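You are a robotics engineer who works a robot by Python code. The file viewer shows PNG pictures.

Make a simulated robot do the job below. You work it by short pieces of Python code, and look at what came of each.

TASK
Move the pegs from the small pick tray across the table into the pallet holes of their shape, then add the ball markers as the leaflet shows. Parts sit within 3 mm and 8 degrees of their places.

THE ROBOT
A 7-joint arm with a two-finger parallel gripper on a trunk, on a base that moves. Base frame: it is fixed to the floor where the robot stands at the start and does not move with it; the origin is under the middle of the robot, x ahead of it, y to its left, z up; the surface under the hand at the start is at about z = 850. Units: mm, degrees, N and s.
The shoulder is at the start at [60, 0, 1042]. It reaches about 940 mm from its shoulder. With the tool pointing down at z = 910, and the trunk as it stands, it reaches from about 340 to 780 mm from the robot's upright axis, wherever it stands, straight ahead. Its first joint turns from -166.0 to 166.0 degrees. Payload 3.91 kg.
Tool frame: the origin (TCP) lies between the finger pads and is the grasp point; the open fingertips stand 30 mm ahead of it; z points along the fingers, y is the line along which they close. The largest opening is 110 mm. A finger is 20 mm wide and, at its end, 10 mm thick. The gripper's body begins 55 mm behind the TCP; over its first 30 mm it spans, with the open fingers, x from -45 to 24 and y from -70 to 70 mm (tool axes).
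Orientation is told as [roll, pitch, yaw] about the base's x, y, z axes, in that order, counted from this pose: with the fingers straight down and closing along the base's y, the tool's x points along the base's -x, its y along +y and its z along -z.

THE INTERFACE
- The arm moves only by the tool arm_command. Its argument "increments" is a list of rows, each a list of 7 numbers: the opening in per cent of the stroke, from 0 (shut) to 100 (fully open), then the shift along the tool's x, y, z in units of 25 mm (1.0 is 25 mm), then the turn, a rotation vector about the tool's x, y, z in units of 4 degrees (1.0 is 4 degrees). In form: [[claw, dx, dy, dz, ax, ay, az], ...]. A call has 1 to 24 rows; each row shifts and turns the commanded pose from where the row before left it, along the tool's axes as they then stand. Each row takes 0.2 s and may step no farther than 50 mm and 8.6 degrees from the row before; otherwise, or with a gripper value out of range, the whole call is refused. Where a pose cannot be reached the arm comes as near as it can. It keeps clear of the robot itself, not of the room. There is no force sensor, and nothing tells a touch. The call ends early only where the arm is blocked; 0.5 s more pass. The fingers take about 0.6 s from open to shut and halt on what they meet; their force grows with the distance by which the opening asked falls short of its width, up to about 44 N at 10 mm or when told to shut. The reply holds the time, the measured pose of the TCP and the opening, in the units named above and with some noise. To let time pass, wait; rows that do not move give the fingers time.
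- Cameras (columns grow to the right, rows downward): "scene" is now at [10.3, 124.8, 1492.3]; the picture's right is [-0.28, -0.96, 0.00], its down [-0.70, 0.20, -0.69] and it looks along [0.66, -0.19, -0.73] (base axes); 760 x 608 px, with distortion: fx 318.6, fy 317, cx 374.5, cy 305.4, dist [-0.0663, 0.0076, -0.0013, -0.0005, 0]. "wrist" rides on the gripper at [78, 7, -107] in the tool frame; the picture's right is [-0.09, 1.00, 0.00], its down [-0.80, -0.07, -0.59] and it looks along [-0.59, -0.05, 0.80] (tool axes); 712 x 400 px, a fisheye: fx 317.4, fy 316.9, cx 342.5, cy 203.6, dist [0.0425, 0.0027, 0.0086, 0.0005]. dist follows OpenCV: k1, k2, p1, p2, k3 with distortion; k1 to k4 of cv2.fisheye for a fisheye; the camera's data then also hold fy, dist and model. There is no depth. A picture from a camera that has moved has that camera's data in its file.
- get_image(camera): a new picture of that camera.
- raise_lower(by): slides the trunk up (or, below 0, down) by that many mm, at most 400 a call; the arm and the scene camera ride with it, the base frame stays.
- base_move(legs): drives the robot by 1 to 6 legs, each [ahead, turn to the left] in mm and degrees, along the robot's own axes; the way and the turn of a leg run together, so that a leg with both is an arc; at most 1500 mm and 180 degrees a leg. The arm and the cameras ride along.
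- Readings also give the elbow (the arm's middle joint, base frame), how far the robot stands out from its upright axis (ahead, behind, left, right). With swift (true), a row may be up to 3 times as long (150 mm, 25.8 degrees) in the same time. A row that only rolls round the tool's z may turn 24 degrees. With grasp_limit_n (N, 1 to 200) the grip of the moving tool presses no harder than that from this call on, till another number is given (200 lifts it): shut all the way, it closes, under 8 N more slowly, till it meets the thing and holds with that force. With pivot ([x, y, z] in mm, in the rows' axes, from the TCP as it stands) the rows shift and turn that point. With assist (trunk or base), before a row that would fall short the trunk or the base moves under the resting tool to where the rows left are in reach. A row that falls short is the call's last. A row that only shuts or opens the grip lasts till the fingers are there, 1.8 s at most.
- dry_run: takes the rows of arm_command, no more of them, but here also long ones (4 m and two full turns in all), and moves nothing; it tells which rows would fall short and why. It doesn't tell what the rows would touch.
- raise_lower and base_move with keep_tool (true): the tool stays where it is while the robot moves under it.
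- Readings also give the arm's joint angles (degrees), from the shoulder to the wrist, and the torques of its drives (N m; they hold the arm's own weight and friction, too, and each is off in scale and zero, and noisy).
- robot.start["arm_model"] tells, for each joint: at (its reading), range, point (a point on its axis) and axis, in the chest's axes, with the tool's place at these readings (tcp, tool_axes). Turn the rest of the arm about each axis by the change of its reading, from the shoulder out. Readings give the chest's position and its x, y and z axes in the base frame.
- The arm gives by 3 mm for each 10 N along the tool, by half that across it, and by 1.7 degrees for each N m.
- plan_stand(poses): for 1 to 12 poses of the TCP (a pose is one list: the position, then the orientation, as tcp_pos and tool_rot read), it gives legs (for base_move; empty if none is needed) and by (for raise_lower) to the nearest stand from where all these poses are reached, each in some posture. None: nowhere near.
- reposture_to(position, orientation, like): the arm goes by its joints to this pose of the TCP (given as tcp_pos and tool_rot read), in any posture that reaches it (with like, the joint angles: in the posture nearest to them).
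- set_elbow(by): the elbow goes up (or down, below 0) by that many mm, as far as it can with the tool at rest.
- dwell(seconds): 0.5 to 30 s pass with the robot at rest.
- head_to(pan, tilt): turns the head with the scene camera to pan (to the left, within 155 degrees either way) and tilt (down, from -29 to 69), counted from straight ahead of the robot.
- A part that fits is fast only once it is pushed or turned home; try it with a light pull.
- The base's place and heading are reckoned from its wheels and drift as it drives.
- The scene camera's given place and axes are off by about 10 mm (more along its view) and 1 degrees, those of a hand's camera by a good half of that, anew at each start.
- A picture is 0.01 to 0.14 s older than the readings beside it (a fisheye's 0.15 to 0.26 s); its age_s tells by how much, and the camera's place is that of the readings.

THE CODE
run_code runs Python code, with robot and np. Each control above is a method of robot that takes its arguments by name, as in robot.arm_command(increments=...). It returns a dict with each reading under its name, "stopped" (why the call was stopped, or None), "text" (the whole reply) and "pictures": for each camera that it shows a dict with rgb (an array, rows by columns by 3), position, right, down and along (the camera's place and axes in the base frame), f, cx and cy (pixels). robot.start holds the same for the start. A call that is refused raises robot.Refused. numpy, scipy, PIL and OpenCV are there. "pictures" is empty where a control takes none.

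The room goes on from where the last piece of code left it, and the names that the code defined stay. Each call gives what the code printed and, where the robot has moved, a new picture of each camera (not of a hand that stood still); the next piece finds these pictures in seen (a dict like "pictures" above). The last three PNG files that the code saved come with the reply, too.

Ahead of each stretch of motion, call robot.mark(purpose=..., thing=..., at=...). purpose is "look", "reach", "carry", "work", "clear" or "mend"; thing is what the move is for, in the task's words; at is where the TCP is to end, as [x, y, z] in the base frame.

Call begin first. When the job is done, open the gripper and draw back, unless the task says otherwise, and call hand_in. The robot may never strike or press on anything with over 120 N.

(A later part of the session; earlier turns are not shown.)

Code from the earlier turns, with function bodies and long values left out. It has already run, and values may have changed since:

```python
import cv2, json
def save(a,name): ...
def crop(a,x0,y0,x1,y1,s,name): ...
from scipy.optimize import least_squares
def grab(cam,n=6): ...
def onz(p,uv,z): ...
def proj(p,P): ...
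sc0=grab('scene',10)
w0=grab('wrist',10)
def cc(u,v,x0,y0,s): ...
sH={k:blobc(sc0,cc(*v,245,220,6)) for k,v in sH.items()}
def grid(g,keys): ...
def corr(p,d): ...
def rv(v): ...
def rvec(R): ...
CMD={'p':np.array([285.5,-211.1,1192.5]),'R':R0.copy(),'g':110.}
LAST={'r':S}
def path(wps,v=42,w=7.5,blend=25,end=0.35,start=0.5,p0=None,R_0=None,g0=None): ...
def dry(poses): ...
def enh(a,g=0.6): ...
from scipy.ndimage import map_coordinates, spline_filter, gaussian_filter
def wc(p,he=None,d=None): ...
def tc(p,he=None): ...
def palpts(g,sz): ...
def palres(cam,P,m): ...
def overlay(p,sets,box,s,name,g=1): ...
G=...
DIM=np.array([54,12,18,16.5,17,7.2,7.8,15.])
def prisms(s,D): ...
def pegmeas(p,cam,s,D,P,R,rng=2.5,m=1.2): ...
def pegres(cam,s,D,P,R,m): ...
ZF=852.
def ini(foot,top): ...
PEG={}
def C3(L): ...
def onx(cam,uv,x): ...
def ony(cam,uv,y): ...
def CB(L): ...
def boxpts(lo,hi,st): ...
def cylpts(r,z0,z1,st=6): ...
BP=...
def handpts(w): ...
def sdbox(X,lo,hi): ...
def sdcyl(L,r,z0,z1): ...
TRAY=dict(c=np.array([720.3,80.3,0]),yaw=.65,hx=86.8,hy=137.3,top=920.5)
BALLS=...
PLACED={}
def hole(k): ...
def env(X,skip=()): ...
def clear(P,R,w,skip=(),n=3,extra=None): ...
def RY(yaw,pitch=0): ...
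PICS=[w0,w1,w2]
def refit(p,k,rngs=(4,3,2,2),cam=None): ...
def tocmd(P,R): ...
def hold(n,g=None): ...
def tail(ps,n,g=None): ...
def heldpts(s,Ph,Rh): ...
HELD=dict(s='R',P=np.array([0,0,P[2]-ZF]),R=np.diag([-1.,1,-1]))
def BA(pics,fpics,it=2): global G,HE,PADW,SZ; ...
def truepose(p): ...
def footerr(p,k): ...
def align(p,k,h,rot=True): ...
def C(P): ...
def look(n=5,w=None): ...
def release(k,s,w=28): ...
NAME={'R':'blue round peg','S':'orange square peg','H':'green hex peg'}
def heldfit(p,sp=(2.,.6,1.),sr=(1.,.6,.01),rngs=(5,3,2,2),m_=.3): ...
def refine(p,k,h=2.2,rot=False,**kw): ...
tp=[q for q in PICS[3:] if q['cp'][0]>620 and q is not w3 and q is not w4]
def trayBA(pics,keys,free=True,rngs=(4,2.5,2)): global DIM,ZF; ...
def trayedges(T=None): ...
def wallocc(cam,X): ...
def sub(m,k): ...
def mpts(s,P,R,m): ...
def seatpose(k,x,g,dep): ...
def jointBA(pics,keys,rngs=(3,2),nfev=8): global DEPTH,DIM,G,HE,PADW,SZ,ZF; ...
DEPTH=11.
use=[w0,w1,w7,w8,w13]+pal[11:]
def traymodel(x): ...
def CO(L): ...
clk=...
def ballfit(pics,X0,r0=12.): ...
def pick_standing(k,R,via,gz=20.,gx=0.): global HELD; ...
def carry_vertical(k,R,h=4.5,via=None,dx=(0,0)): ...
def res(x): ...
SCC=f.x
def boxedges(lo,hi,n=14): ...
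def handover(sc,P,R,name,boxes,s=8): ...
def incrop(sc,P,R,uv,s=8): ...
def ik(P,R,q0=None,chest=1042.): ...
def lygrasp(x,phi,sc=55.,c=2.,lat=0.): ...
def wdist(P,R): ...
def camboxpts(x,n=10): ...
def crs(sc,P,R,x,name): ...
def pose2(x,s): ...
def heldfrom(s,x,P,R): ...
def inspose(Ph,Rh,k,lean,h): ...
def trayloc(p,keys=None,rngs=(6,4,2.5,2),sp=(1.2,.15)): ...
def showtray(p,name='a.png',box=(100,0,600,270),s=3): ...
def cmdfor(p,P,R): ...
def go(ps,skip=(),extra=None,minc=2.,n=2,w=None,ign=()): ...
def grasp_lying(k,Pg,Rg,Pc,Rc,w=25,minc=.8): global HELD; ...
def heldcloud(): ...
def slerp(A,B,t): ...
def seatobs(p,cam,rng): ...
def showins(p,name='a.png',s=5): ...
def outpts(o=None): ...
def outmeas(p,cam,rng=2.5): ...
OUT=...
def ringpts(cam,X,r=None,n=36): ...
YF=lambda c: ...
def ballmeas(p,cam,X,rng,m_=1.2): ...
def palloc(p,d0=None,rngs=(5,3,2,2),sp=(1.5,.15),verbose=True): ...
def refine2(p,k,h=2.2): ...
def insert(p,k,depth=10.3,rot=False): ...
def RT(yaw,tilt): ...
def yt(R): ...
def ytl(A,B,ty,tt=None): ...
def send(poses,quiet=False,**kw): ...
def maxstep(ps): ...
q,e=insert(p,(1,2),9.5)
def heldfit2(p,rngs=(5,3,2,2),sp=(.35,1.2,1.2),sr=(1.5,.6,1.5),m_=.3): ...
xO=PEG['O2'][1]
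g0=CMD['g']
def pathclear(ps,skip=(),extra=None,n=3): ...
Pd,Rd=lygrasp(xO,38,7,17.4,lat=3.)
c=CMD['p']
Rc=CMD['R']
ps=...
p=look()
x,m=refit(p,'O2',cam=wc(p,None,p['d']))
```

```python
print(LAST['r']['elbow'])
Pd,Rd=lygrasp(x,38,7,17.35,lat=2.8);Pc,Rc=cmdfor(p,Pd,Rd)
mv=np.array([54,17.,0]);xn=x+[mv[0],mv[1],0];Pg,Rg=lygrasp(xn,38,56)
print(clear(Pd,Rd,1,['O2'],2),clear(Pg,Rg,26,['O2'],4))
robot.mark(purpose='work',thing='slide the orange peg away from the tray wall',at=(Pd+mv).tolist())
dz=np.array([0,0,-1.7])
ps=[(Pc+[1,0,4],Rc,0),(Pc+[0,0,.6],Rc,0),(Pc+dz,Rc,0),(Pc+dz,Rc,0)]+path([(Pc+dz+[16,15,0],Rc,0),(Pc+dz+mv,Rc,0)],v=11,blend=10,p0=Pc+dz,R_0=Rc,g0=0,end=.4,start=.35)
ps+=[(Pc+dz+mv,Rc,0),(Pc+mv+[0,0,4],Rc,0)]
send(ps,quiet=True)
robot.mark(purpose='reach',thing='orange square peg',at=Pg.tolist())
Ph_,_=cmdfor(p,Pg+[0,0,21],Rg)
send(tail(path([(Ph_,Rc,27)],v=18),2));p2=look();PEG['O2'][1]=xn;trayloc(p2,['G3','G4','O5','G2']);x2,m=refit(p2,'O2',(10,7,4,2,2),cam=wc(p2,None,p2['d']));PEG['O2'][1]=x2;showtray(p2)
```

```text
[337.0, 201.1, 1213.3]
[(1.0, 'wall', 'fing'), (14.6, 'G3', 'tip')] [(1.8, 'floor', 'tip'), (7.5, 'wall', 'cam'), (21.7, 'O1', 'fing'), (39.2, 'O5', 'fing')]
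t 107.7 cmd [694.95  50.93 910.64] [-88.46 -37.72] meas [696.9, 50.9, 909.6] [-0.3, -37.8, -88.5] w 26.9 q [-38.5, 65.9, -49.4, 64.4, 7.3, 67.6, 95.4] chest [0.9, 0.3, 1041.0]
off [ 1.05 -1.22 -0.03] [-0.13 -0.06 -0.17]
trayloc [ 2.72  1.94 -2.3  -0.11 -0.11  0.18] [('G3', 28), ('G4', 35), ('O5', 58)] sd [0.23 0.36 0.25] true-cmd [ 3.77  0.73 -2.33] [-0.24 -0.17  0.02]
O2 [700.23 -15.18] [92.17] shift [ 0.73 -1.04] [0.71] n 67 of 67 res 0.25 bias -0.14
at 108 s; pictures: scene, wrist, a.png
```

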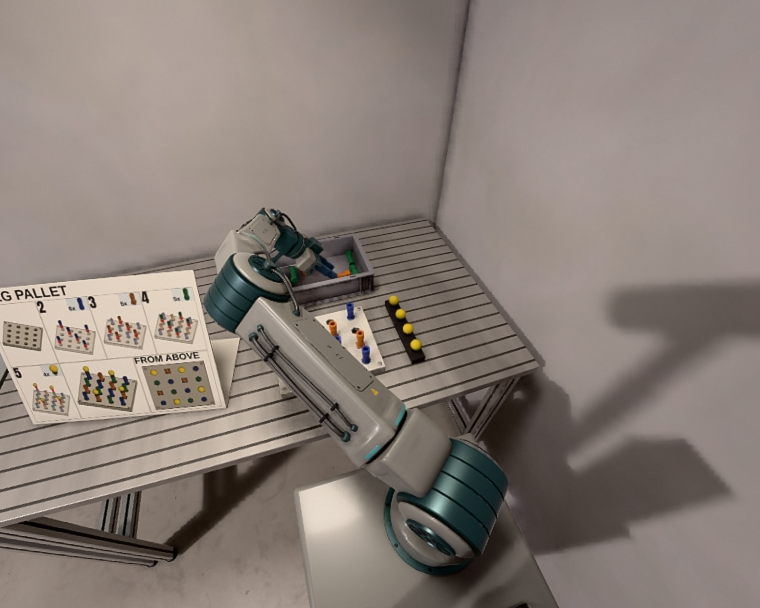

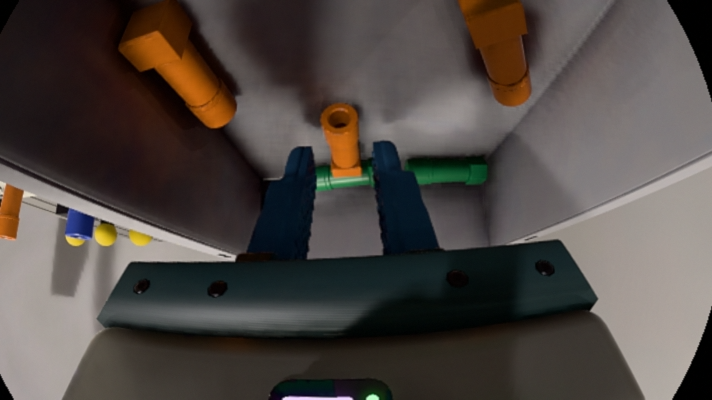

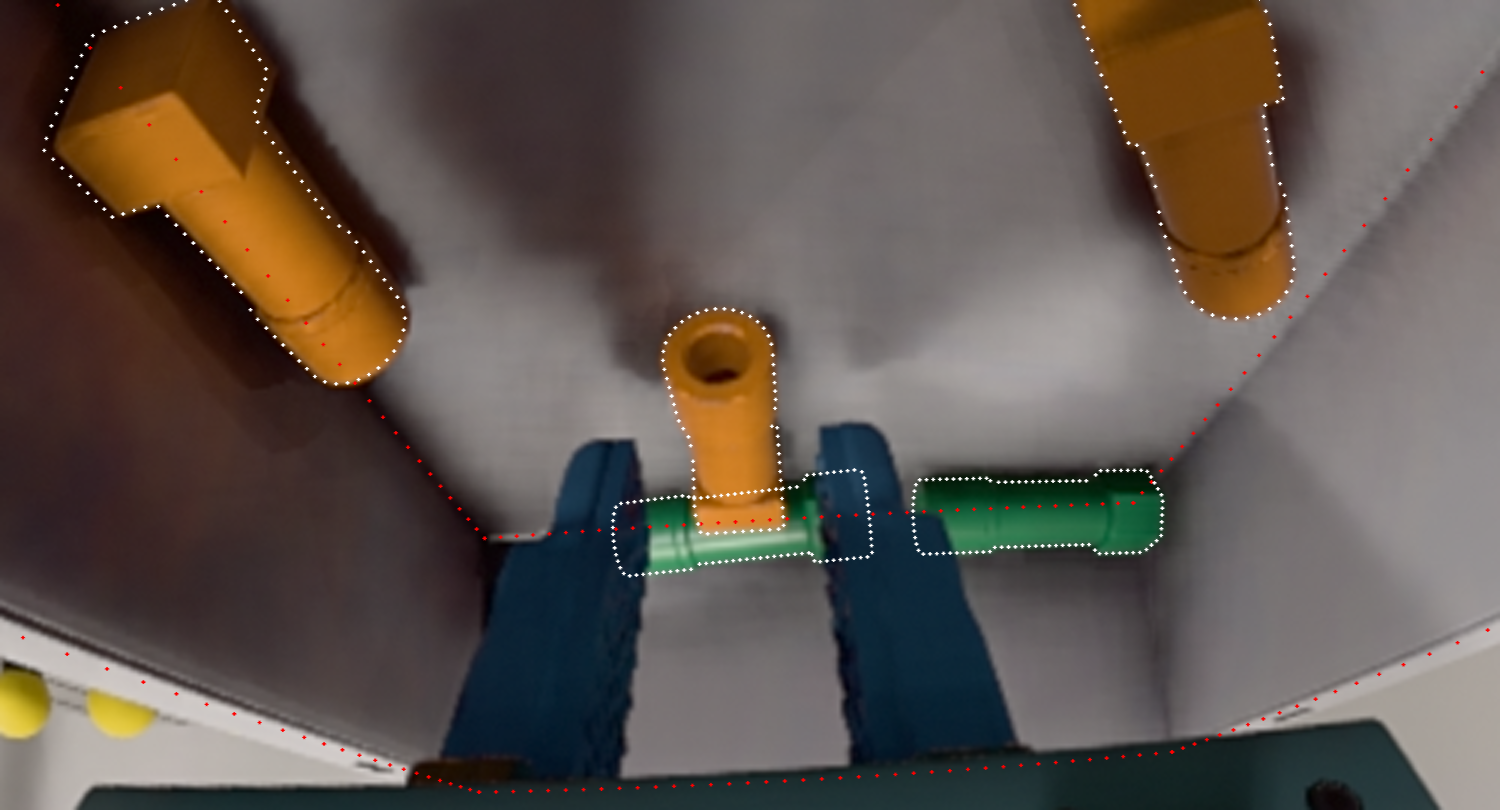

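```python
def carry_tilted(k,lean,h=5.5,mid=None,up=(0,0,60),ys=(.04,.5,.95),minc=3,w=8.3,send_=True):
    Pi,Ri=inspose(HELD['P'],HELD['R'],k,lean,h);c=CMD['p'];Rc=CMD['R'];a=c+up;b=C(Pi+[0,0,72])
    m=np.r_[(a[:2]*.6+b[:2]*.4),1008] if mid is None else np.array(mid,float);b=b+np.r_[(m-b)[:2]/np.linalg.norm((m-b)[:2])*16,0]
    ps=path([(a,ytl(Rc,Ri,ys[0],.08),0,32),(m,ytl(Rc,Ri,ys[1],.5),0),(b,ytl(Rc,Ri,ys[2],.94),0),(C(Pi+[0,0,40]),Ri,0,30),(C(Pi),Ri,0,23)],blend=22,end=.3,w=w)
    print(maxstep(ps))
    if not send_: print(len(ps),pathclear([(a,b,17) for a,b,c in ps],extra=heldcloud(),n=6));return ps
    robot.mark(purpose='carry',thing=NAME[HELD['s']]+' to its hole',at=(Pi-[0,0,h+10]).tolist())
    go(ps,extra=heldcloud(),w=17,minc=minc);p=look();palloc(p,rngs=(7,4,2.5,2));heldfit2(p);footerr(p,k);showins(p);print('elbow',LAST['r']['elbow']);return p
Pg,Rg=lygrasp(x2,38,56);p=grasp_lying('O2',Pg,Rg,*cmdfor(p2,Pg,Rg),w=26)
trayloc(p,['G3','G4','O5','O1']);heldfit2(p);crop(enh(p['f32'],.7),240,100,460,270,5,'b.png')
OFF0=np.array([2.,-1.5,-.8])
p=carry_tilted((0,1),-90,up=(0,4,62))
```

```text
4 [(1.8, 'floor', 'tip'), (8.6, 'wall', 'cam'), (21.6, 'O1', 'fing'), (39.7, 'O5', 'fing')]
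t 109.4 cmd [693.92  50.87 891.05] [-87.84 -37.75] meas [694.4, 51.5, 889.5] [-0.3, -37.7, -87.6] w 16.9 q [-38.7, 67.1, -48.8, 65.5, 7.5, 65.3, 95.7] chest [1.0, 0.3, 1041.0]
off [-0.05  0.14  0.02] [-0.04  0.   -0.01]
held [-38.53  -0.    59.23]
trayloc [ 2.75  2.24 -1.96 -0.04 -0.01  0.13] [('G3', 16), ('G4', 38), ('O5', 77), ('O1', 91)] sd [0.16 0.22 0.12] true-cmd [ 2.7   2.38 -1.94] [-0.09 -0.    0.13]
held dx [ 0.06  0.58 -0.14 -0.66  0.56 -0.39  0.09 -0.  ] foot [-38.65   0.41  59.3 ] n 17 18 of 59 res 0.11
(np.float64(30.830405398427978), np.float64(8.07385772120116))
16 [(6.3, 'pallet', 'held', 15), (6.8, 'wall', 'held', 5), (11.6, 'G3', 'held', 0), (15.3, 'floor', 'held', 0), (17.4, '(1, 1)', 'tip', 15)]
t 113.1 cmd [528.98 110.43 942.  ] [-88.73  51.34] meas [528.3, 111.7, 942.4] [-1.1, 51.3, -89.5] w 16.9 q [-8.6, 35.6, -18.5, 110.7, 67.2, 71.5, 36.1] chest [0.9, 0.2, 1041.2]
off [-0.99 -0.81 -0.2 ] [-0.09  0.18  0.11]
palloc [ 2.32 -1.9   0.28  0.07 -0.07  0.08] n 75 40 balls 0 [((0, 0), 48, [-0.5, 0.2]), ((1, 1), 29, [-0.2, -0.2]), ((3, 0), 56, [0.1, -0.2])] sd [0.22 0.25 0.33] true-cmd [ 1.33 -2.71  0.08]
held dx [ 0.02  0.78  0.24 -0.54  0.11 -0.52  0.28  0.07] foot [-38.54   0.08  58.83] n 15 27 of 59 res 0.16
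foot - hole [-1.2  -1.54  6.76] tilt [-0.16  0.56] yaw 0.06
elbow [309.4, 22.5, 1332.7]
at 113 s; pictures: scene, wrist, b.png, a.png
```

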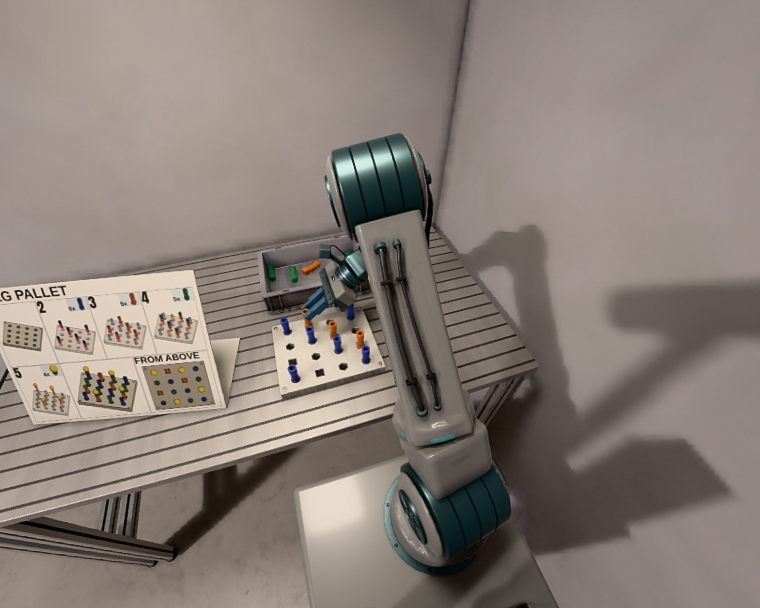

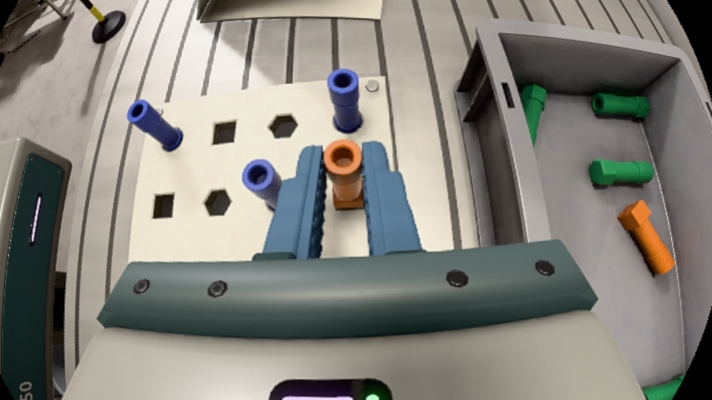

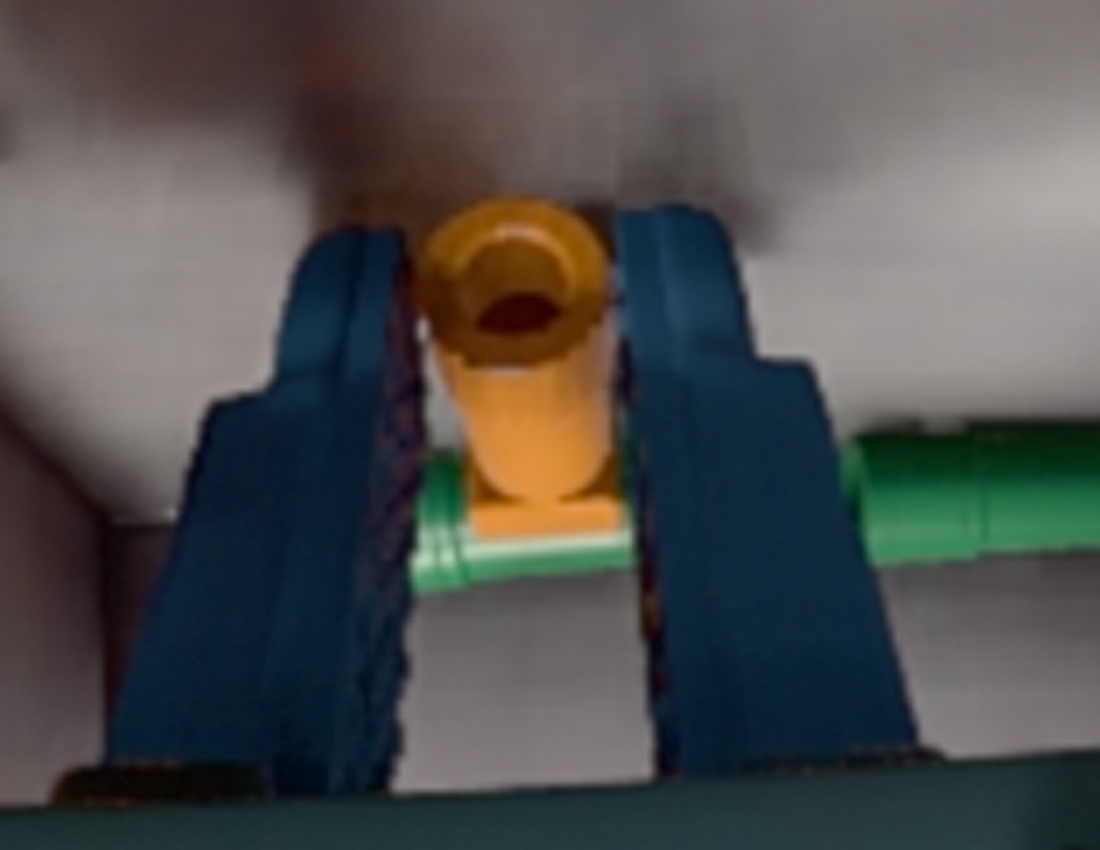

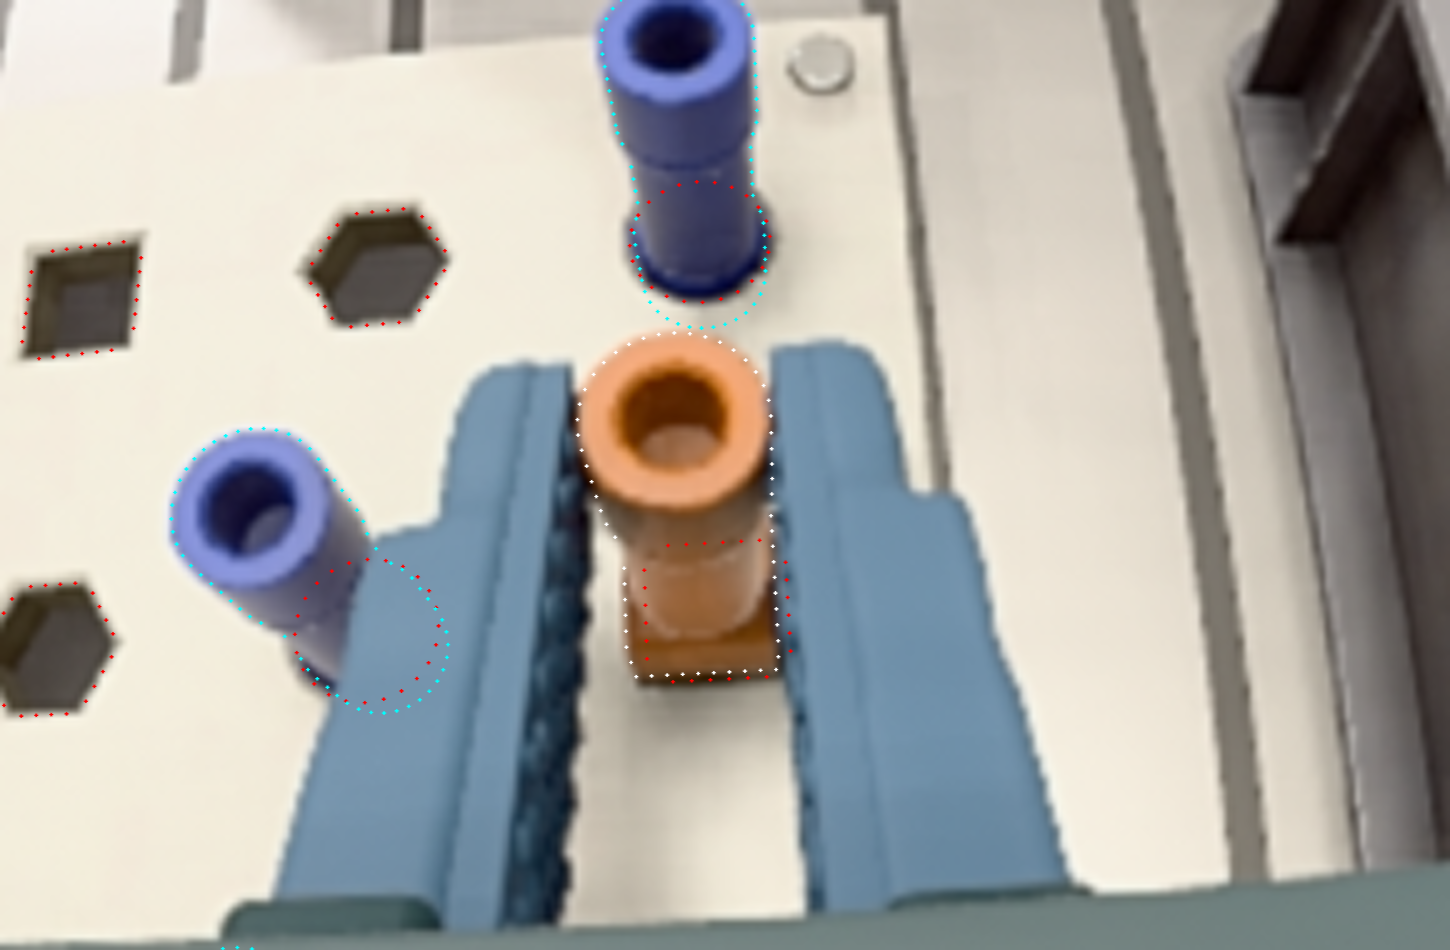

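```python
p,e=refine2(p,(0,1));assert np.hypot(*e[:2])<1.4
q,e=insert(p,(0,1),9.8)
```

```text
foot - hole [-1.2  -1.54  6.76] tilt [-0.16  0.56] yaw 0.06
t 113.8 cmd [529.51 111.79 937.39] [-88.78  51.48] meas [530.0, 110.3, 937.2] [-0.1, 51.7, -88.5] w 16.9 q [-8.4, 35.9, -18.1, 111.0, 68.0, 71.1, 34.9] chest [0.7, 0.1, 1041.2]
off [-1.2  -1.95  0.3 ] [0.22 0.12 0.27]
palloc [ 2.05 -0.71  0.72 -0.01 -0.04 -0.01] n 78 39 balls 0 [((0, 0), 48, [-0.3, 0.2]), ((1, 1), 28, [-0.2, -0.2]), ((3, 0), 56, [0.0, -0.2])] sd [0.21 0.25 0.32] true-cmd [ 0.85 -2.66  1.02]
held dx [ 0.07  0.71  0.18 -0.1   0.15 -0.04  0.3   0.04] foot [-38.78   0.05  58.62] n 15 24 of 59 res 0.09
foot - hole [-0.48  0.01  3.17] tilt [-0.2  -0.07] yaw 0.55
foot - hole [-0.48  0.01  3.17] tilt [-0.2  -0.07] yaw 0.55
foot - hole [-0.48  0.01  3.17] tilt [-0.2  -0.07] yaw 0.55
t 115.1 cmd [530.   111.78 924.43] [-88.78  51.48] meas [529.9, 109.2, 927.2] [0.1, 51.8, -88.3] w 16.9 q [-7.9, 37.4, -17.7, 110.9, 68.8, 70.7, 33.4] chest [-0.2, -0.5, 1040.8]
off [-0.38 -1.81  2.04] [ 0.23 -0.06  0.26]
palloc [ 1.84 -1.09  1.03  0.02 -0.05  0.02] n 71 39 balls 0 [((0, 0), 48, [-0.2, 0.2]), ((1, 1), 28, [-0.1, -0.1]), ((3, 0), 58, [0.1, -0.1])] sd [0.2  0.24 0.31] true-cmd [ 1.47 -2.9   3.07]
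foot - hole [ 0.83 -0.19 -7.73] tilt [-0.16 -0.27] yaw 0.56
[-0.54, -14.51, -0.27, -4.37, -0.1, -0.21, -0.01]
at 115 s; pictures: scene, wrist, a.png
```

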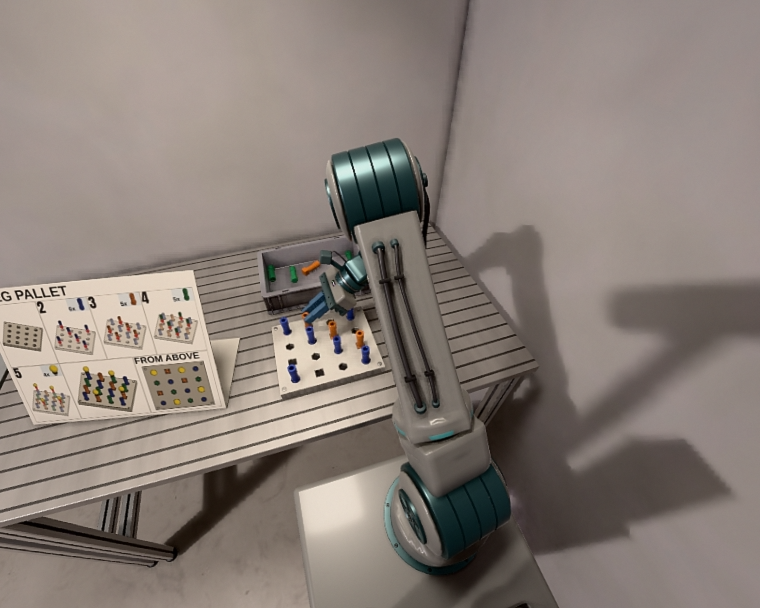

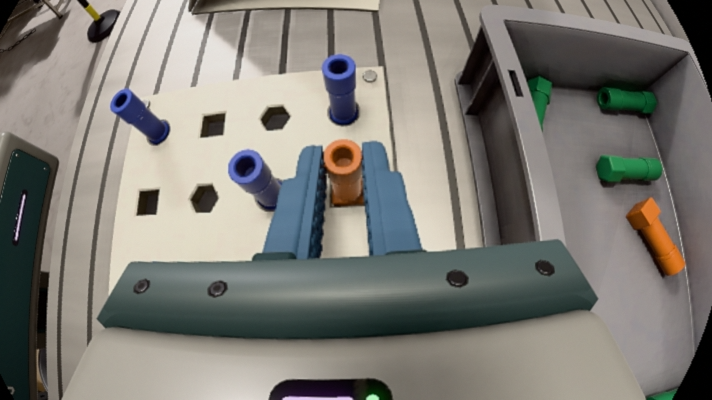

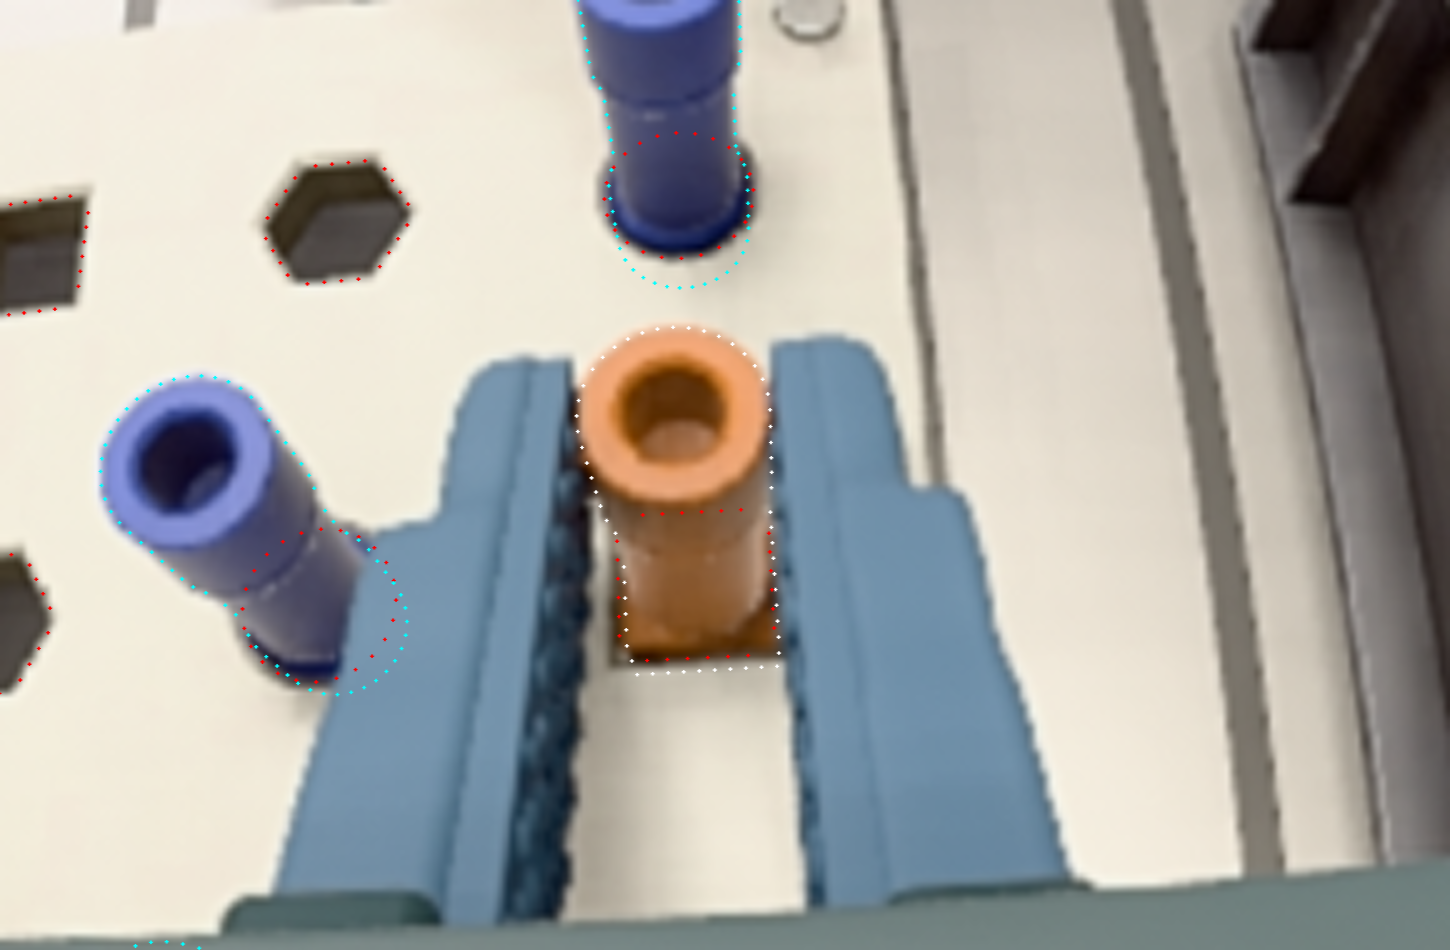

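```python
def seatfit(p,k,s=None,rngs=(4,2.5,2),show=None):
    s=PLACED[k] if s is None else s;cam=wc(p,None,p['d']);x=np.zeros(6);Rz=rv([0,0,np.degrees(G[3])])
    def pose(x): return hole(k)+[x[0],x[1],x[4]-DEPTH],rv([x[2],x[3],0])@Rz
    for rng in rngs:
        m=pegmeas(p,cam,s,DIM,*pose(x),rng);m=sub(m,mpts(s,*pose(x),m)[:,2]>G[2]+2)
        f=least_squares(lambda x:np.r_[(pegres(cam,s,DIM,*pose(x),m)+x[5])/.5,x[:2]/.3,x[2:4]/1.5,x[4]/4,x[5]/.4],x,loss='soft_l1');x=f.x
    print(k,'seat xy',x[:2],'tilt',x[2:4],'dz',round(x[4],2),'+-',round(np.sqrt(np.linalg.inv(f.jac.T@f.jac)[4,4]),2),'n',len(m['e']));return x,m
sc=grab('scene',6)
release((0,1),'S',28);send(hold(1),quiet=True);q2=look();q2['skip'].remove((0,1));palloc(q2,q['d']);x_,m=seatfit(q2,(0,1));print(LAST['r']['joint torques'])
a=overlay(q,[],(290,120,400,230),7,None);b=overlay(q2,[(m['all'],(255,255,255))],(290,120,400,230),7,None);save(np.hstack([a,b]),'a.png')
sc2=grab('scene',6);save(np.hstack([cv2.resize(s_['rgb'][260:350,270:390],None,fx=6,fy=6,interpolation=cv2.INTER_CUBIC) for s_ in(sc,sc2)]),'b.png')
```

```text
off [-1.23 -0.81 -1.11] [-0.08  0.16  0.34]
palloc [ 2.94 -0.56  0.8   0.04 -0.07  0.02] n 70 38 balls 0 [((0, 0), 47, [-0.3, 0.2]), ((1, 1), 28, [-0.1, -0.1]), ((3, 0), 58, [0.2, -0.3])] sd [0.19 0.23 0.3 ] true-cmd [ 1.72 -1.38 -0.32]
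(0, 1) seat xy [0.37 0.03] tilt [-0.01 -0.25] dz -0.39 +- 1.96 n 44
[0.18, -18.95, -1.27, -5.58, 0.45, 0.81, -0.05]
at 117 s; pictures: scene, wrist, a.png, b.png
```

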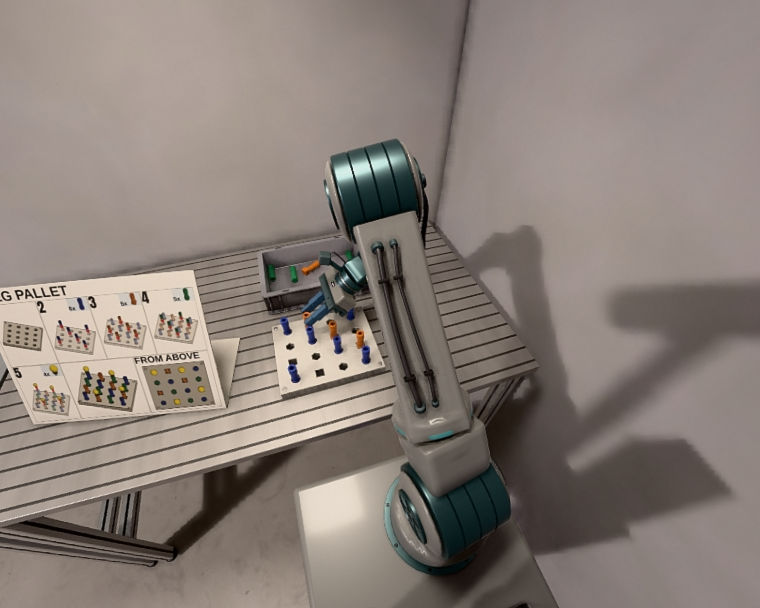

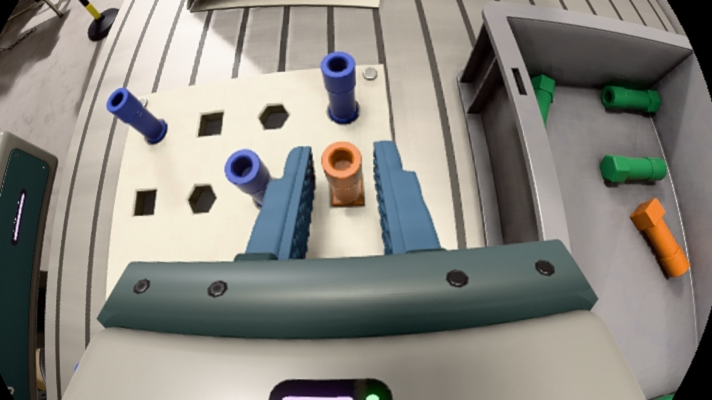

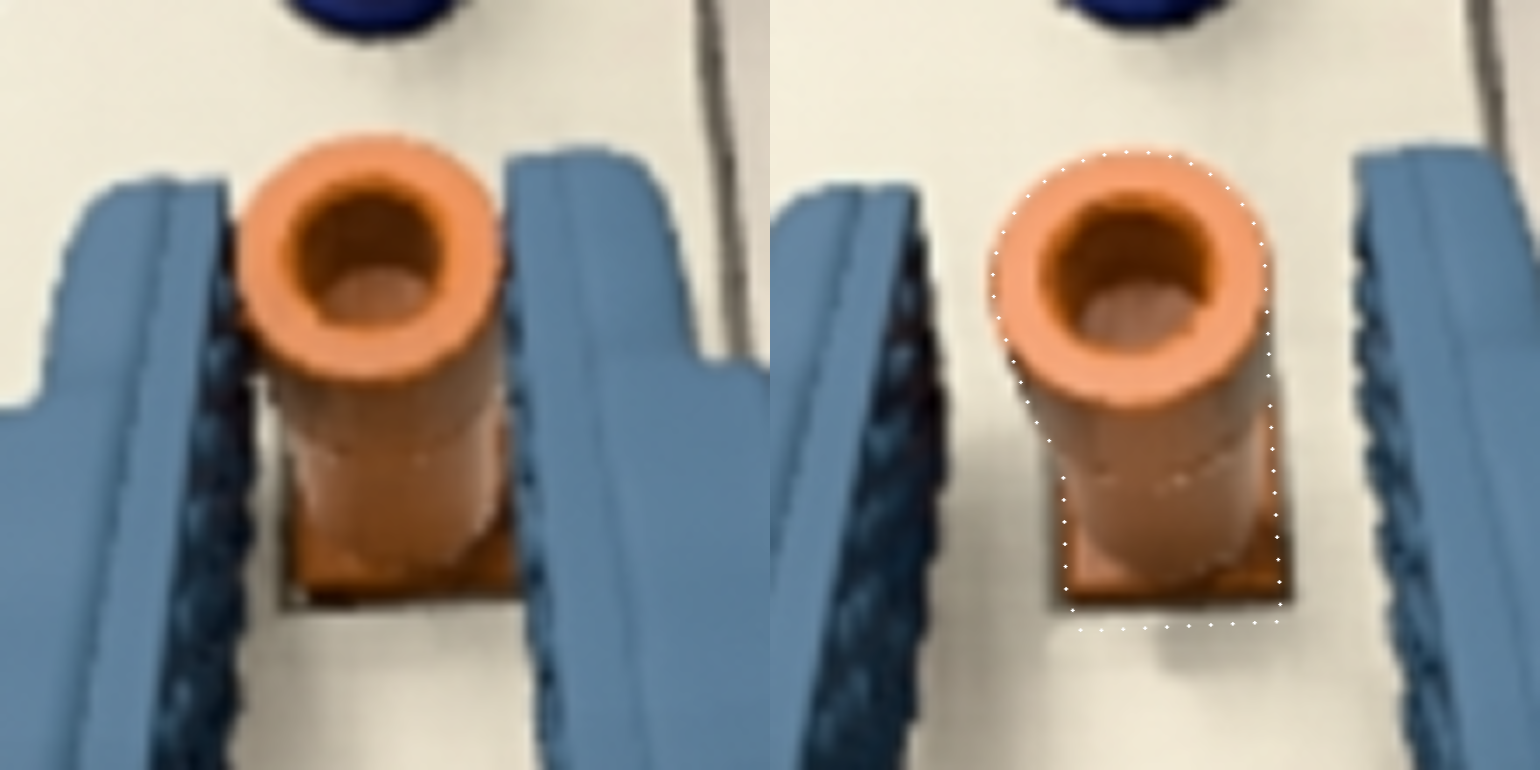

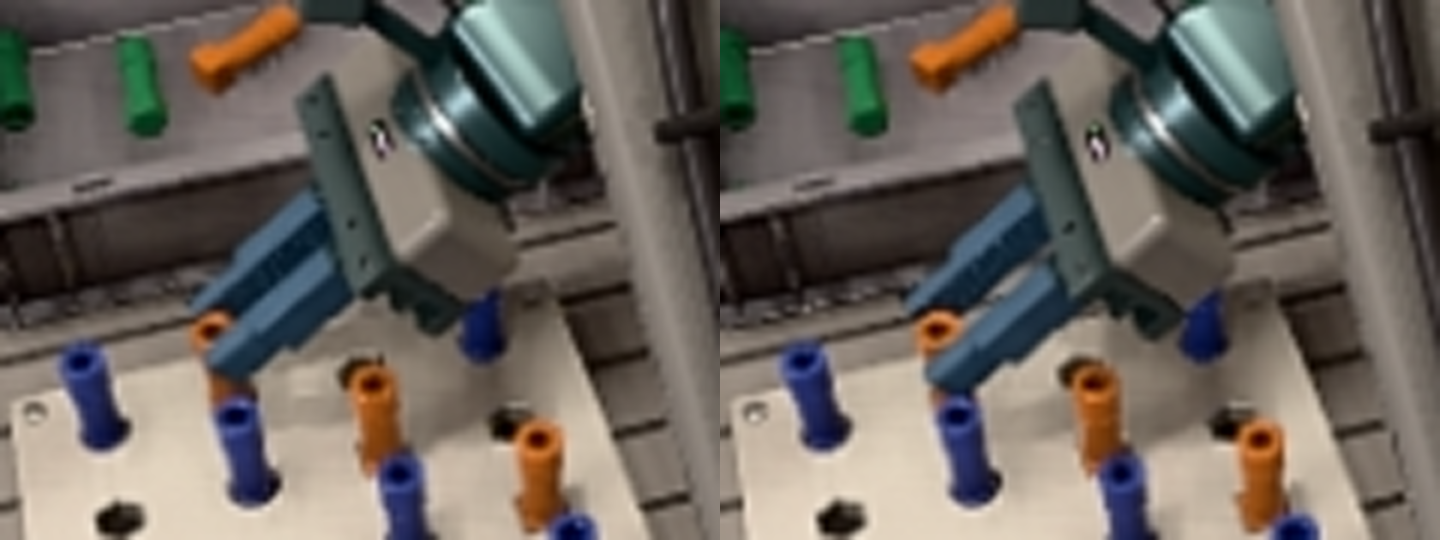

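```python
def borecent(sc,uv,rad=2.6):
    g=sc['f32'].mean(2) if False else sc['f32'].max(2);uv=np.array(uv,float)
    for _ in range(4):
        a=np.arange(-4,4.01,.25);X,Y=np.meshgrid(a,a);w=map_coordinates(g,[uv[1]+Y,uv[0]+X],order=3);k=np.hypot(X,Y/.8)<rad
        m=np.clip(np.percentile(w[k],60)-w,0,None)*k;uv=uv+[(m*X).sum()/m.sum(),(m*Y).sum()/m.sum()]
    return uv
def sceneheights(sc,keys):
    cam=corr(sc,SCC);T=np.array([hole(k)+[0,0,DIM[0]-DEPTH] for k in keys]);u=proj(cam,T);o=np.array([borecent(sc,x) for x in u])-u;o-=np.median(o,0)
    J=proj(cam,T+[0,0,1])-u
    for k,a,j in zip(keys,o,J): print(k,PLACED[k],'dz',round(a@j/(j@j),1),'side px',round((a[0]*j[1]-a[1]*j[0])/np.linalg.norm(j),2))
sceneheights(sc2,[k for k in PLACED if k!=(0,3)])
new=[q_ for q_ in PICS if q_.get('log',-1)>=0 and 'd' in q_ and not any(q_ is u for u in use+tp) and len(q_.get('skip',[]))>=6]
print([q_['cp'].round(0).tolist() for q_ in new])
for q_ in new: q_['sig']=(1.,.15)
jointBA(use+tp+new,list(PEG),rngs=(2.5,))
```

```text
(0, 0) R dz -0.1 side px -0.16
(1, 1) R dz -0.2 side px -0.05
(2, 2) R dz 1.1 side px 0.12
(3, 0) R dz 0.1 side px 0.14
(3, 3) R dz 0.9 side px 0.41
(2, 3) S dz -0.2 side px -0.05
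(1, 2) S dz 0.3 side px -0.08
(0, 1) S dz -0.2 side px 0.07
[[759.0, -10.0, 910.0], [439.0, 46.0, 936.0], [438.0, 44.0, 935.0], [437.0, 43.0, 923.0], [671.0, 31.0, 918.0], [485.0, 52.0, 930.0], [484.0, 55.0, 928.0], [483.0, 55.0, 915.0], [651.0, -12.0, 916.0], [695.0, 51.0, 911.0], [694.0, 51.0, 891.0], [529.0, 110.0, 942.0], [530.0, 112.0, 937.0], [530.0, 112.0, 924.0], [530.0, 112.0, 924.0]]
G [461.22 102.98 869.44   0.01  45.88  53.91] 0.7842386570927213 SZ [19.47 18.15 18.52] HE [-5.71 -0.94  3.63  0.27  0.22 -0.46] 9.229378677340602 
DIM [57.58 13.53 18.52 17.25 17.49  7.62  8.67 16.17] ZF 858.1833270691794 DEPTH 10.574893894154583 
sd [0.15 0.15 0.24 0.   0.04 0.05 0.07 0.06 0.06 0.1  0.09 0.15 0.03 0.03 0.04 0.08 0.08 0.06 0.26 0.05 0.06 0.03 0.02 0.09 0.25 0.09]
 [ 0.8   0.85 -0.18 -0.09 -0.03 -0.03 -0.22  0.  ] [('pal', 0.12)]
 [-1.6  -2.68  1.36  0.03  0.16  0.04 -0.05  0.  ] [('pal', 0.18)]
[534.  22. 942.] [-0.95  0.16  0.49 -0.01  0.01  0.03 -0.15  0.  ] [('pal', 0.13)]
[531.  24. 938.] [-0.74 -0.39  0.32 -0.06 -0.03  0.03 -0.17  0.  ] [('pal', 0.12)]
[531.  24. 928.] [-0.65  0.42 -0.21 -0.08 -0.03 -0.02 -0.16  0.  ] [('pal', 0.11)]
[530. 186. 940.] [-0.57 -0.57  0.44  0.02  0.21  0.   -0.01 -0.01] [('pal', 0.18), ('O5', 0.3)]
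[530. 187. 921.] [-0.47  0.43  0.36  0.02  0.03 -0.01 -0.13  0.  ] [('pal', 0.12)]
[484. 131. 940.] [ 0.23 -0.59  1.46  0.14 -0.02  0.12 -0.14 -0.11] [('pal', 0.14), ('O5', 0.08), ('G2', 0.48), ((0, 3), 0.12)]
[482. 131. 921.] [ 0.07 -0.67  0.24  0.03  0.2  -0.03 -0.14  0.04] [('pal', 0.17), ('O5', 0.09), ((0, 3), 0.11)]
[437.  76. 941.] [-0.98  0.29 -0.29  0.05  0.07  0.07 -0.1   0.  ] [('pal', 0.22)]
[438.  76. 922.] [-0.97  1.09 -0.47  0.02  0.02 -0.02 -0.12  0.  ] [('pal', 0.16)]
[391. 184. 940.] [ 0.48 -0.07 -0.49 -0.02  0.09 -0.01 -0.13 -0.3 ] [('pal', 0.17), ((2, 2), 0.1)]
[391. 181. 939.] [ 0.54  0.36 -0.46  0.02  0.06  0.02 -0.11 -0.27] [('pal', 0.17), ((2, 2), 0.1)]
[391. 182. 923.] [-0.01 -0.14  0.28  0.    0.05  0.03 -0.14 -0.27] [('pal', 0.16), ((2, 2), 0.08)]
[392. 182. 922.] [ 0.26  0.71  0.04 -0.03  0.   -0.02 -0.11 -0.26] [('pal', 0.17), ((2, 2), 0.09)]
[723. 105. 958.] [-1.27 -0.1   0.08 -0.07 -0.01  0.05  0.   -0.08] [('O5', 0.1), ('G1', 0.17), ('G2', 0.16), ('G3', 0.09), ('G4', 0.14), ('G5', 0.21)]
[719. 108. 922.] [-1.67 -1.17  0.06 -0.03  0.08 -0.1   0.   -0.07] [('O1', 0.29), ('G1', 0.09), ('G2', 0.12), ('G3', 0.08), ('G4', 0.09), ('G5', 0.24)]
[694. 138. 923.] [-0.15 -0.27  0.39  0.11  0.04  0.03  0.   -0.04] [('O1', 0.23), ('O5', 0.14), ('G1', 0.1), ('G4', 0.29)]
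[714. 198. 923.] [-0.1  -1.16  1.5   0.07 -0.3   0.02 -0.3   0.07] [('pal', 0.18), ('G1', 0.27), ('G2', 0.2), ('G5', 0.54), ((0, 0), 0.28)]
[687. 107. 923.] [ 0.3  -0.33 -1.04 -0.05 -0.06 -0.02  0.   -0.09] [('O1', 0.18), ('O5', 0.18), ('G1', 0.12), ('G2', 0.15), ('G3', 0.07), ('G4', 0.23), ((0, 0), 0.04)]
[703.  -2. 923.] [-1.45 -0.57 -0.67 -0.01 -0.   -0.01  0.   -0.09] [('O1', 0.1), ('O5', 0.12), ('G1', 0.32), ('G2', 0.25), ('G3', 0.22), ('G5', 0.31)]
[759. -10. 910.] [ 0.16 -1.62 -0.78 -0.07  0.07  0.18 -0.2   0.08] [('pal', 0.6), ('O1', 0.23), ('O5', 0.2), ('G1', 0.31), ('G2', 0.12), ((0, 3), 0.39), ((2, 2), 0.19)]
[439.  46. 936.] [ 1.65  0.99 -0.32 -0.01 -0.02  0.04  0.   -0.14] [('G4', 0.13), ((0, 3), 0.07), ((3, 3), 0.11)]
[438.  44. 935.] [ 1.23  2.79 -0.12  0.02 -0.14  0.06  0.   -0.17] [('G4', 0.13), ((0, 3), 0.08), ((3, 3), 0.08)]
[437.  43. 923.] [ 0.    0.83 -0.41 -0.01 -0.08  0.03  0.   -0.15] [('G4', 0.14), ((0, 3), 0.1), ((3, 3), 0.17)]
[671.  31. 918.] [-1.31  0.77  0.17 -0.35 -0.1   0.01 -0.3  -0.02] [('pal', 0.17), ('O5', 0.18), ('G1', 0.35), ('G3', 0.28), ('G4', 0.14), ((0, 0), 0.16)]
[485.  52. 930.] [ 2.22 -0.72 -1.31 -0.38  0.14 -0.05 -0.22 -0.23] [('pal', 0.19), ('O5', 0.13), ('G2', 0.18), ('G5', 0.16), ((0, 0), 0.11), ((1, 1), 0.19), ((2, 2), 0.12), ((3, 0), 0.16)]
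[484.  55. 928.] [ 0.31 -1.23  0.95  0.   -0.1  -0.03 -0.18 -0.21] [('pal', 0.23), ('O5', 0.09), ('G2', 0.18), ('G5', 0.19), ((0, 0), 0.07), ((1, 1), 0.18), ((2, 2), 0.09), ((3, 0), 0.23)]
[483.  55. 915.] [ 0.99 -1.29 -0.75 -0.01 -0.09 -0.07 -0.25 -0.23] [('pal', 0.17), ('O5', 0.11), ('G2', 0.17), ('G5', 0.17), ((0, 0), 0.1), ((1, 1), 0.1), ((2, 2), 0.15), ((3, 0), 0.18)]
[651. -12. 916.] [ 0.37  2.83 -0.48 -0.07 -0.16 -0.   -0.41  0.1 ] [('pal', 0.31), ('G3', 0.12), ('G4', 0.15), ((0, 3), 0.16)]
[695.  51. 911.] [ 1.11  1.77 -1.25 -0.06 -0.07  0.08  0.    0.1 ] [('O1', 0.28), ('O5', 0.19), ('G3', 0.08), ('G4', 0.1), ((0, 3), 0.18)]
[694.  51. 891.] [ 1.46  1.43 -1.34 -0.08  0.    0.1   0.    0.35] [('O1', 0.25), ('O5', 0.19), ('G3', 0.11), ('G4', 0.11)]
[529. 110. 942.] [ 1.81 -1.53 -0.04  0.1  -0.01  0.09 -0.21 -0.18] [('pal', 0.16), ('O5', 0.09), ('G1', 0.11), ('G2', 0.17), ('G5', 0.18), ((0, 0), 0.15), ((1, 1), 0.14), ((3, 0), 0.12)]
[530. 112. 937.] [ 1.48 -0.21  0.34 -0.02  0.02  0.03 -0.22 -0.19] [('pal', 0.17), ('O5', 0.09), ('G1', 0.06), ('G2', 0.19), ('G5', 0.24), ((0, 0), 0.17), ((1, 1), 0.23), ((3, 0), 0.11)]
[530. 112. 924.] [ 1.2  -0.79  0.74  0.06 -0.01 -0.02 -0.22 -0.17] [('pal', 0.15), ('O5', 0.08), ('G1', 0.08), ('G2', 0.19), ('G5', 0.2), ((0, 0), 0.15), ((1, 1), 0.14), ((3, 0), 0.12)]
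[530. 112. 924.] [ 2.32 -0.29  0.61  0.06 -0.02 -0.03 -0.19 -0.17] [('pal', 0.14), ('O5', 0.1), ('G1', 0.12), ('G2', 0.2), ('G5', 0.18), ((0, 0), 0.1), ((1, 1), 0.23), ((3, 0), 0.1)]
O1 [638.38 114.74] [-85.86]
O5 [743.77 113.47] [-58.27]
G1 [678.75 211.51] [-117.9]
G2 [716.22 143.32] [-0.29]
G3 [727.26 -29.35] [189.19]
G4 [797.59 -35.11] [178.46]
G5 [798.35 205.78] [180.55]
{(0, 3): array([-0.1 ,  0.13,  0.05, -0.08]), (0, 0): array([-0.04,  0.11,  0.08,  0.12]), (1, 1): array([-0.02, -0.05,  0.12,  0.08]), (2, 2): array([ 0.13, -0.05, -0.11, -0.04]), (3, 0): array([-0.12,  0.04,  0.12,  0.15]), (3, 3): array([ 0.02,  0.08, -0.18,  0.4 ])}
at 117 s; pictures: none, as the robot has not moved
```

```python
def refresh():
    global OUT,SCC
    def res(x):
        cx,cy,yaw,hx,hy,top,hx2,hy2=x;r=[]
        for q,lv,side,uv in clk:
            L=(onz(wc(q,None,q['d']),uv,top if lv=='top' else ZF)-[cx,cy,0])@rv([0,0,yaw]);a,b=(hx,hy) if lv=='top' else (hx2,hy2)
            r.append({'R':L[:,1]+b,'L':L[:,1]-b,'N':L[:,0]+a,'F':L[:,0]-a}[side])
        return np.concatenate(r)
    f=least_squares(res,[716,82,.6,85,135,923,85,135],loss='cauchy',f_scale=.5);print('tray',f.x)
    TRAY.update(c=np.array([f.x[0],f.x[1],0]),yaw=f.x[2],hx=min(f.x[3],f.x[6]),hy=min(f.x[4],f.x[7]),top=f.x[5])
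    for i in BALLS:
        x,n,r=ballfit(use+new,BALLS[i]+[-.5,0,1]);print(x,n,round(r,2));BALLS[i]=x[:3]
    palp=[q for q in use+new if q is not w0 and q['position'][0]<600];ob=[(wc(q,None,q['d']),outmeas(q,wc(q,None,q['d']),2.5)) for q in palp]
    OUT=least_squares(lambda o:np.concatenate([palres(c,outpts(o)[0],m) for c,m in ob])/.4,OUT,loss='cauchy').x;print(OUT)
    def res(x):
        s=corr(sc0,x);return np.r_[((proj(s,grid(G,sH))-np.array(list(sH.values())))/.15).ravel(),((proj(s,[BALLS[i] for i in range(4)])-np.array([cc(a,b,245,220,6) for a,b in[(1025,748),(977,652),(932,563),(891,482)]]))/.25).ravel(),x[:3]/8,x[3:]/.8]
    SCC=least_squares(res,SCC).x
nO3=[q_ for q_ in new if abs(q_['cp'][0]-671)<2][0];nO2=[q_ for q_ in new if abs(q_['cp'][0]-695)<.6][0];nO2a=[q_ for q_ in new if abs(q_['cp'][0]-651)<2][0]
def C5(L): return np.array([cc(u,v,100,0,3) for u,v in L])
clk+=[(nO3,'top','N',C5([(200,6),(400,110),(700,268),(1000,462),(1250,640)])),(nO2,'top','N',C5([(10,612),(200,690),(400,764)])),(nO2,'top','F',C5([(1200,735),(1480,622)])),(nO2a,'top','R',C5([(900,697),(1200,674),(1450,645)])),(nO2a,'top','N',C5([(20,70),(250,338),(500,604)]))]
refresh()
BP['flange']=np.vstack([cylpts(37,-135,-98),cylpts(48,-165,-135)]);BP['brk']=boxpts([33,0,-132],[72,14,-112],5)
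x1=PEG['O1'][1]
for phi in(30,33,35,38):
    Pd,Rd=lygrasp(x1,phi,7,17.3,lat=-6);print(phi,Pd.round(0),clear(Pd,Rd,1,['O1'],3))
    for yf in(108,114,120):
        Pg,Rg=lygrasp([690,yf,x1[2]],phi,56);print('   ',yf,[c for c in clear(Pg,Rg,26,['O1'],4) if c[1]!='floor'])
```

```text
tray [714.29  82.02   0.88  85.95 136.76 922.66  84.99 135.42]
[389.29 -97.52 889.45  12.41] 13 0.25
[439.14 -96.65 889.67  12.35] 16 0.27
[488.92 -96.06 889.51  12.38] 16 0.25
[538.67 -95.27 889.62  12.31] 15 0.27
[ 98.02  97.63 118.59 118.08]
30 [645. 102. 906.] [(1.3, 'wall', 'fing'), (17.1, 'floor', 'tip'), (34.3, 'G1', 'tip')]
    108 [(12.3, 'wall', 'rail'), (38.0, 'O5', 'tip'), (56.3, 'G3', 'rail')]
    114 [(12.4, 'wall', 'rail'), (34.9, 'O5', 'tip'), (56.6, 'G2', 'tip')]
    120 [(11.4, 'wall', 'cam'), (31.6, 'O5', 'tip'), (50.6, 'G2', 'tip')]
33 [645. 100. 906.] [(1.4, 'wall', 'fing'), (17.1, 'floor', 'tip'), (35.1, 'G1', 'tip')]
    108 [(11.2, 'wall', 'cam'), (38.3, 'O5', 'tip'), (52.2, 'G3', 'rail')]
    114 [(8.4, 'wall', 'cam'), (35.1, 'O5', 'tip'), (54.9, 'G3', 'rail')]
    120 [(6.3, 'wall', 'cam'), (31.8, 'O5', 'tip'), (51.2, 'G2', 'tip')]
35 [646.  99. 906.] [(1.5, 'wall', 'fing'), (17.1, 'floor', 'tip'), (35.6, 'G1', 'tip')]
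    108 [(10.7, 'wall', 'cam'), (38.6, 'O5', 'tip'), (49.4, 'G3', 'rail')]
    114 [(5.5, 'wall', 'cam'), (35.4, 'O5', 'tip'), (52.0, 'G3', 'rail')]
    120 [(3.7, 'wall', 'cam'), (32.0, 'O5', 'tip'), (51.6, 'G2', 'tip')]
38 [646.  97. 905.] [(1.6, 'wall', 'fing'), (17.1, 'floor', 'tip'), (36.5, 'G1', 'tip')]
    108 [(12.0, 'wall', 'cam'), (38.9, 'O5', 'tip'), (45.2, 'G3', 'rail')]
    114 [(6.2, 'wall', 'cam'), (35.7, 'O5', 'tip'), (47.7, 'G3', 'rail')]
    120 [(0.7, 'wall', 'cam'), (32.3, 'O5', 'tip'), (50.6, 'G3', 'rail')]
at 117 s; pictures: none, as the robot has not moved
```

```python
def spinl(A,B,sign):
    """interpolator: tool z swings the short way, the rest is a spin about z with the given sign"""
    ax=np.cross(A[:,2],B[:,2]);sw=ax/(np.linalg.norm(ax)+1e-12)*np.degrees(np.arctan2(np.linalg.norm(ax),A[:,2]@B[:,2]));M=(rv(sw)@A).T@B;s=np.degrees(np.arctan2(M[1,0],M[0,0]))
    if sign and np.sign(s)!=sign: s+=360*sign
    return (lambda t,ts=None: rv(sw*(t if ts is None else ts))@A@rv([0,0,s*t])),s
def iktrace(ps,step=4):
    q=LAST['r']['joint angles']
    for a,b,c_ in ps[::step]+[ps[-1]]: q,e=ik(a,b,q);print(q.round(0),round(e,1))
OFF0=np.array([1.,-1.,-.8])
Pd,Rd=lygrasp(x1,36,7,17.3,lat=-5);c=CMD['p'];Rc=CMD['R'];fI,s=spinl(Rc,Rd,-1);print(s)
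ps=path([(c+[0,-2,40],fI(.07),28),(np.array([570,105,1000.]),fI(.38),14),(np.array([650,100,995.]),fI(.70),0),(C(Pd+[16,0,52]),fI(.92),0),(C(Pd+[10,0,14]),Rd,0)],blend=22,end=.35,w=8.5,v=30)
print(len(ps),maxstep(ps),pathclear(ps,n=6));iktrace(ps);dry(ps[:24])
```

```text
-182.13605691148106
23 (np.float64(22.755871599181344), np.float64(8.470993313261529)) [(4.8, '(0, 1)', 'tip', 0), (10.0, 'wall', 'fing', 22), (13.7, '(1, 1)', 'tip', 0), (14.5, 'O1', 'tip', 22), (25.0, '(0, 3)', 'conn', 0), (25.3, '(1, 2)', 'fing', 0)]
[  1.  35.  -6. 111.  63.  65.  34.] 0.0
[  4.  31.  -1. 106.  55.  66.  11.] 0.0
[  5.  32.   1.  99.  50.  66. -16.] 0.0
[  5.  38.   2.  88.  45.  69. -43.] 0.0
[  4.  43.   2.  79.  41.  69. -73.] 0.0
[   4.   46.    3.   79.   39.   65. -107.] 0.0
[   3.   47.    2.   81.   40.   63. -118.] 0.0
every row is in reach
at 117 s; pictures: scene, wrist
```

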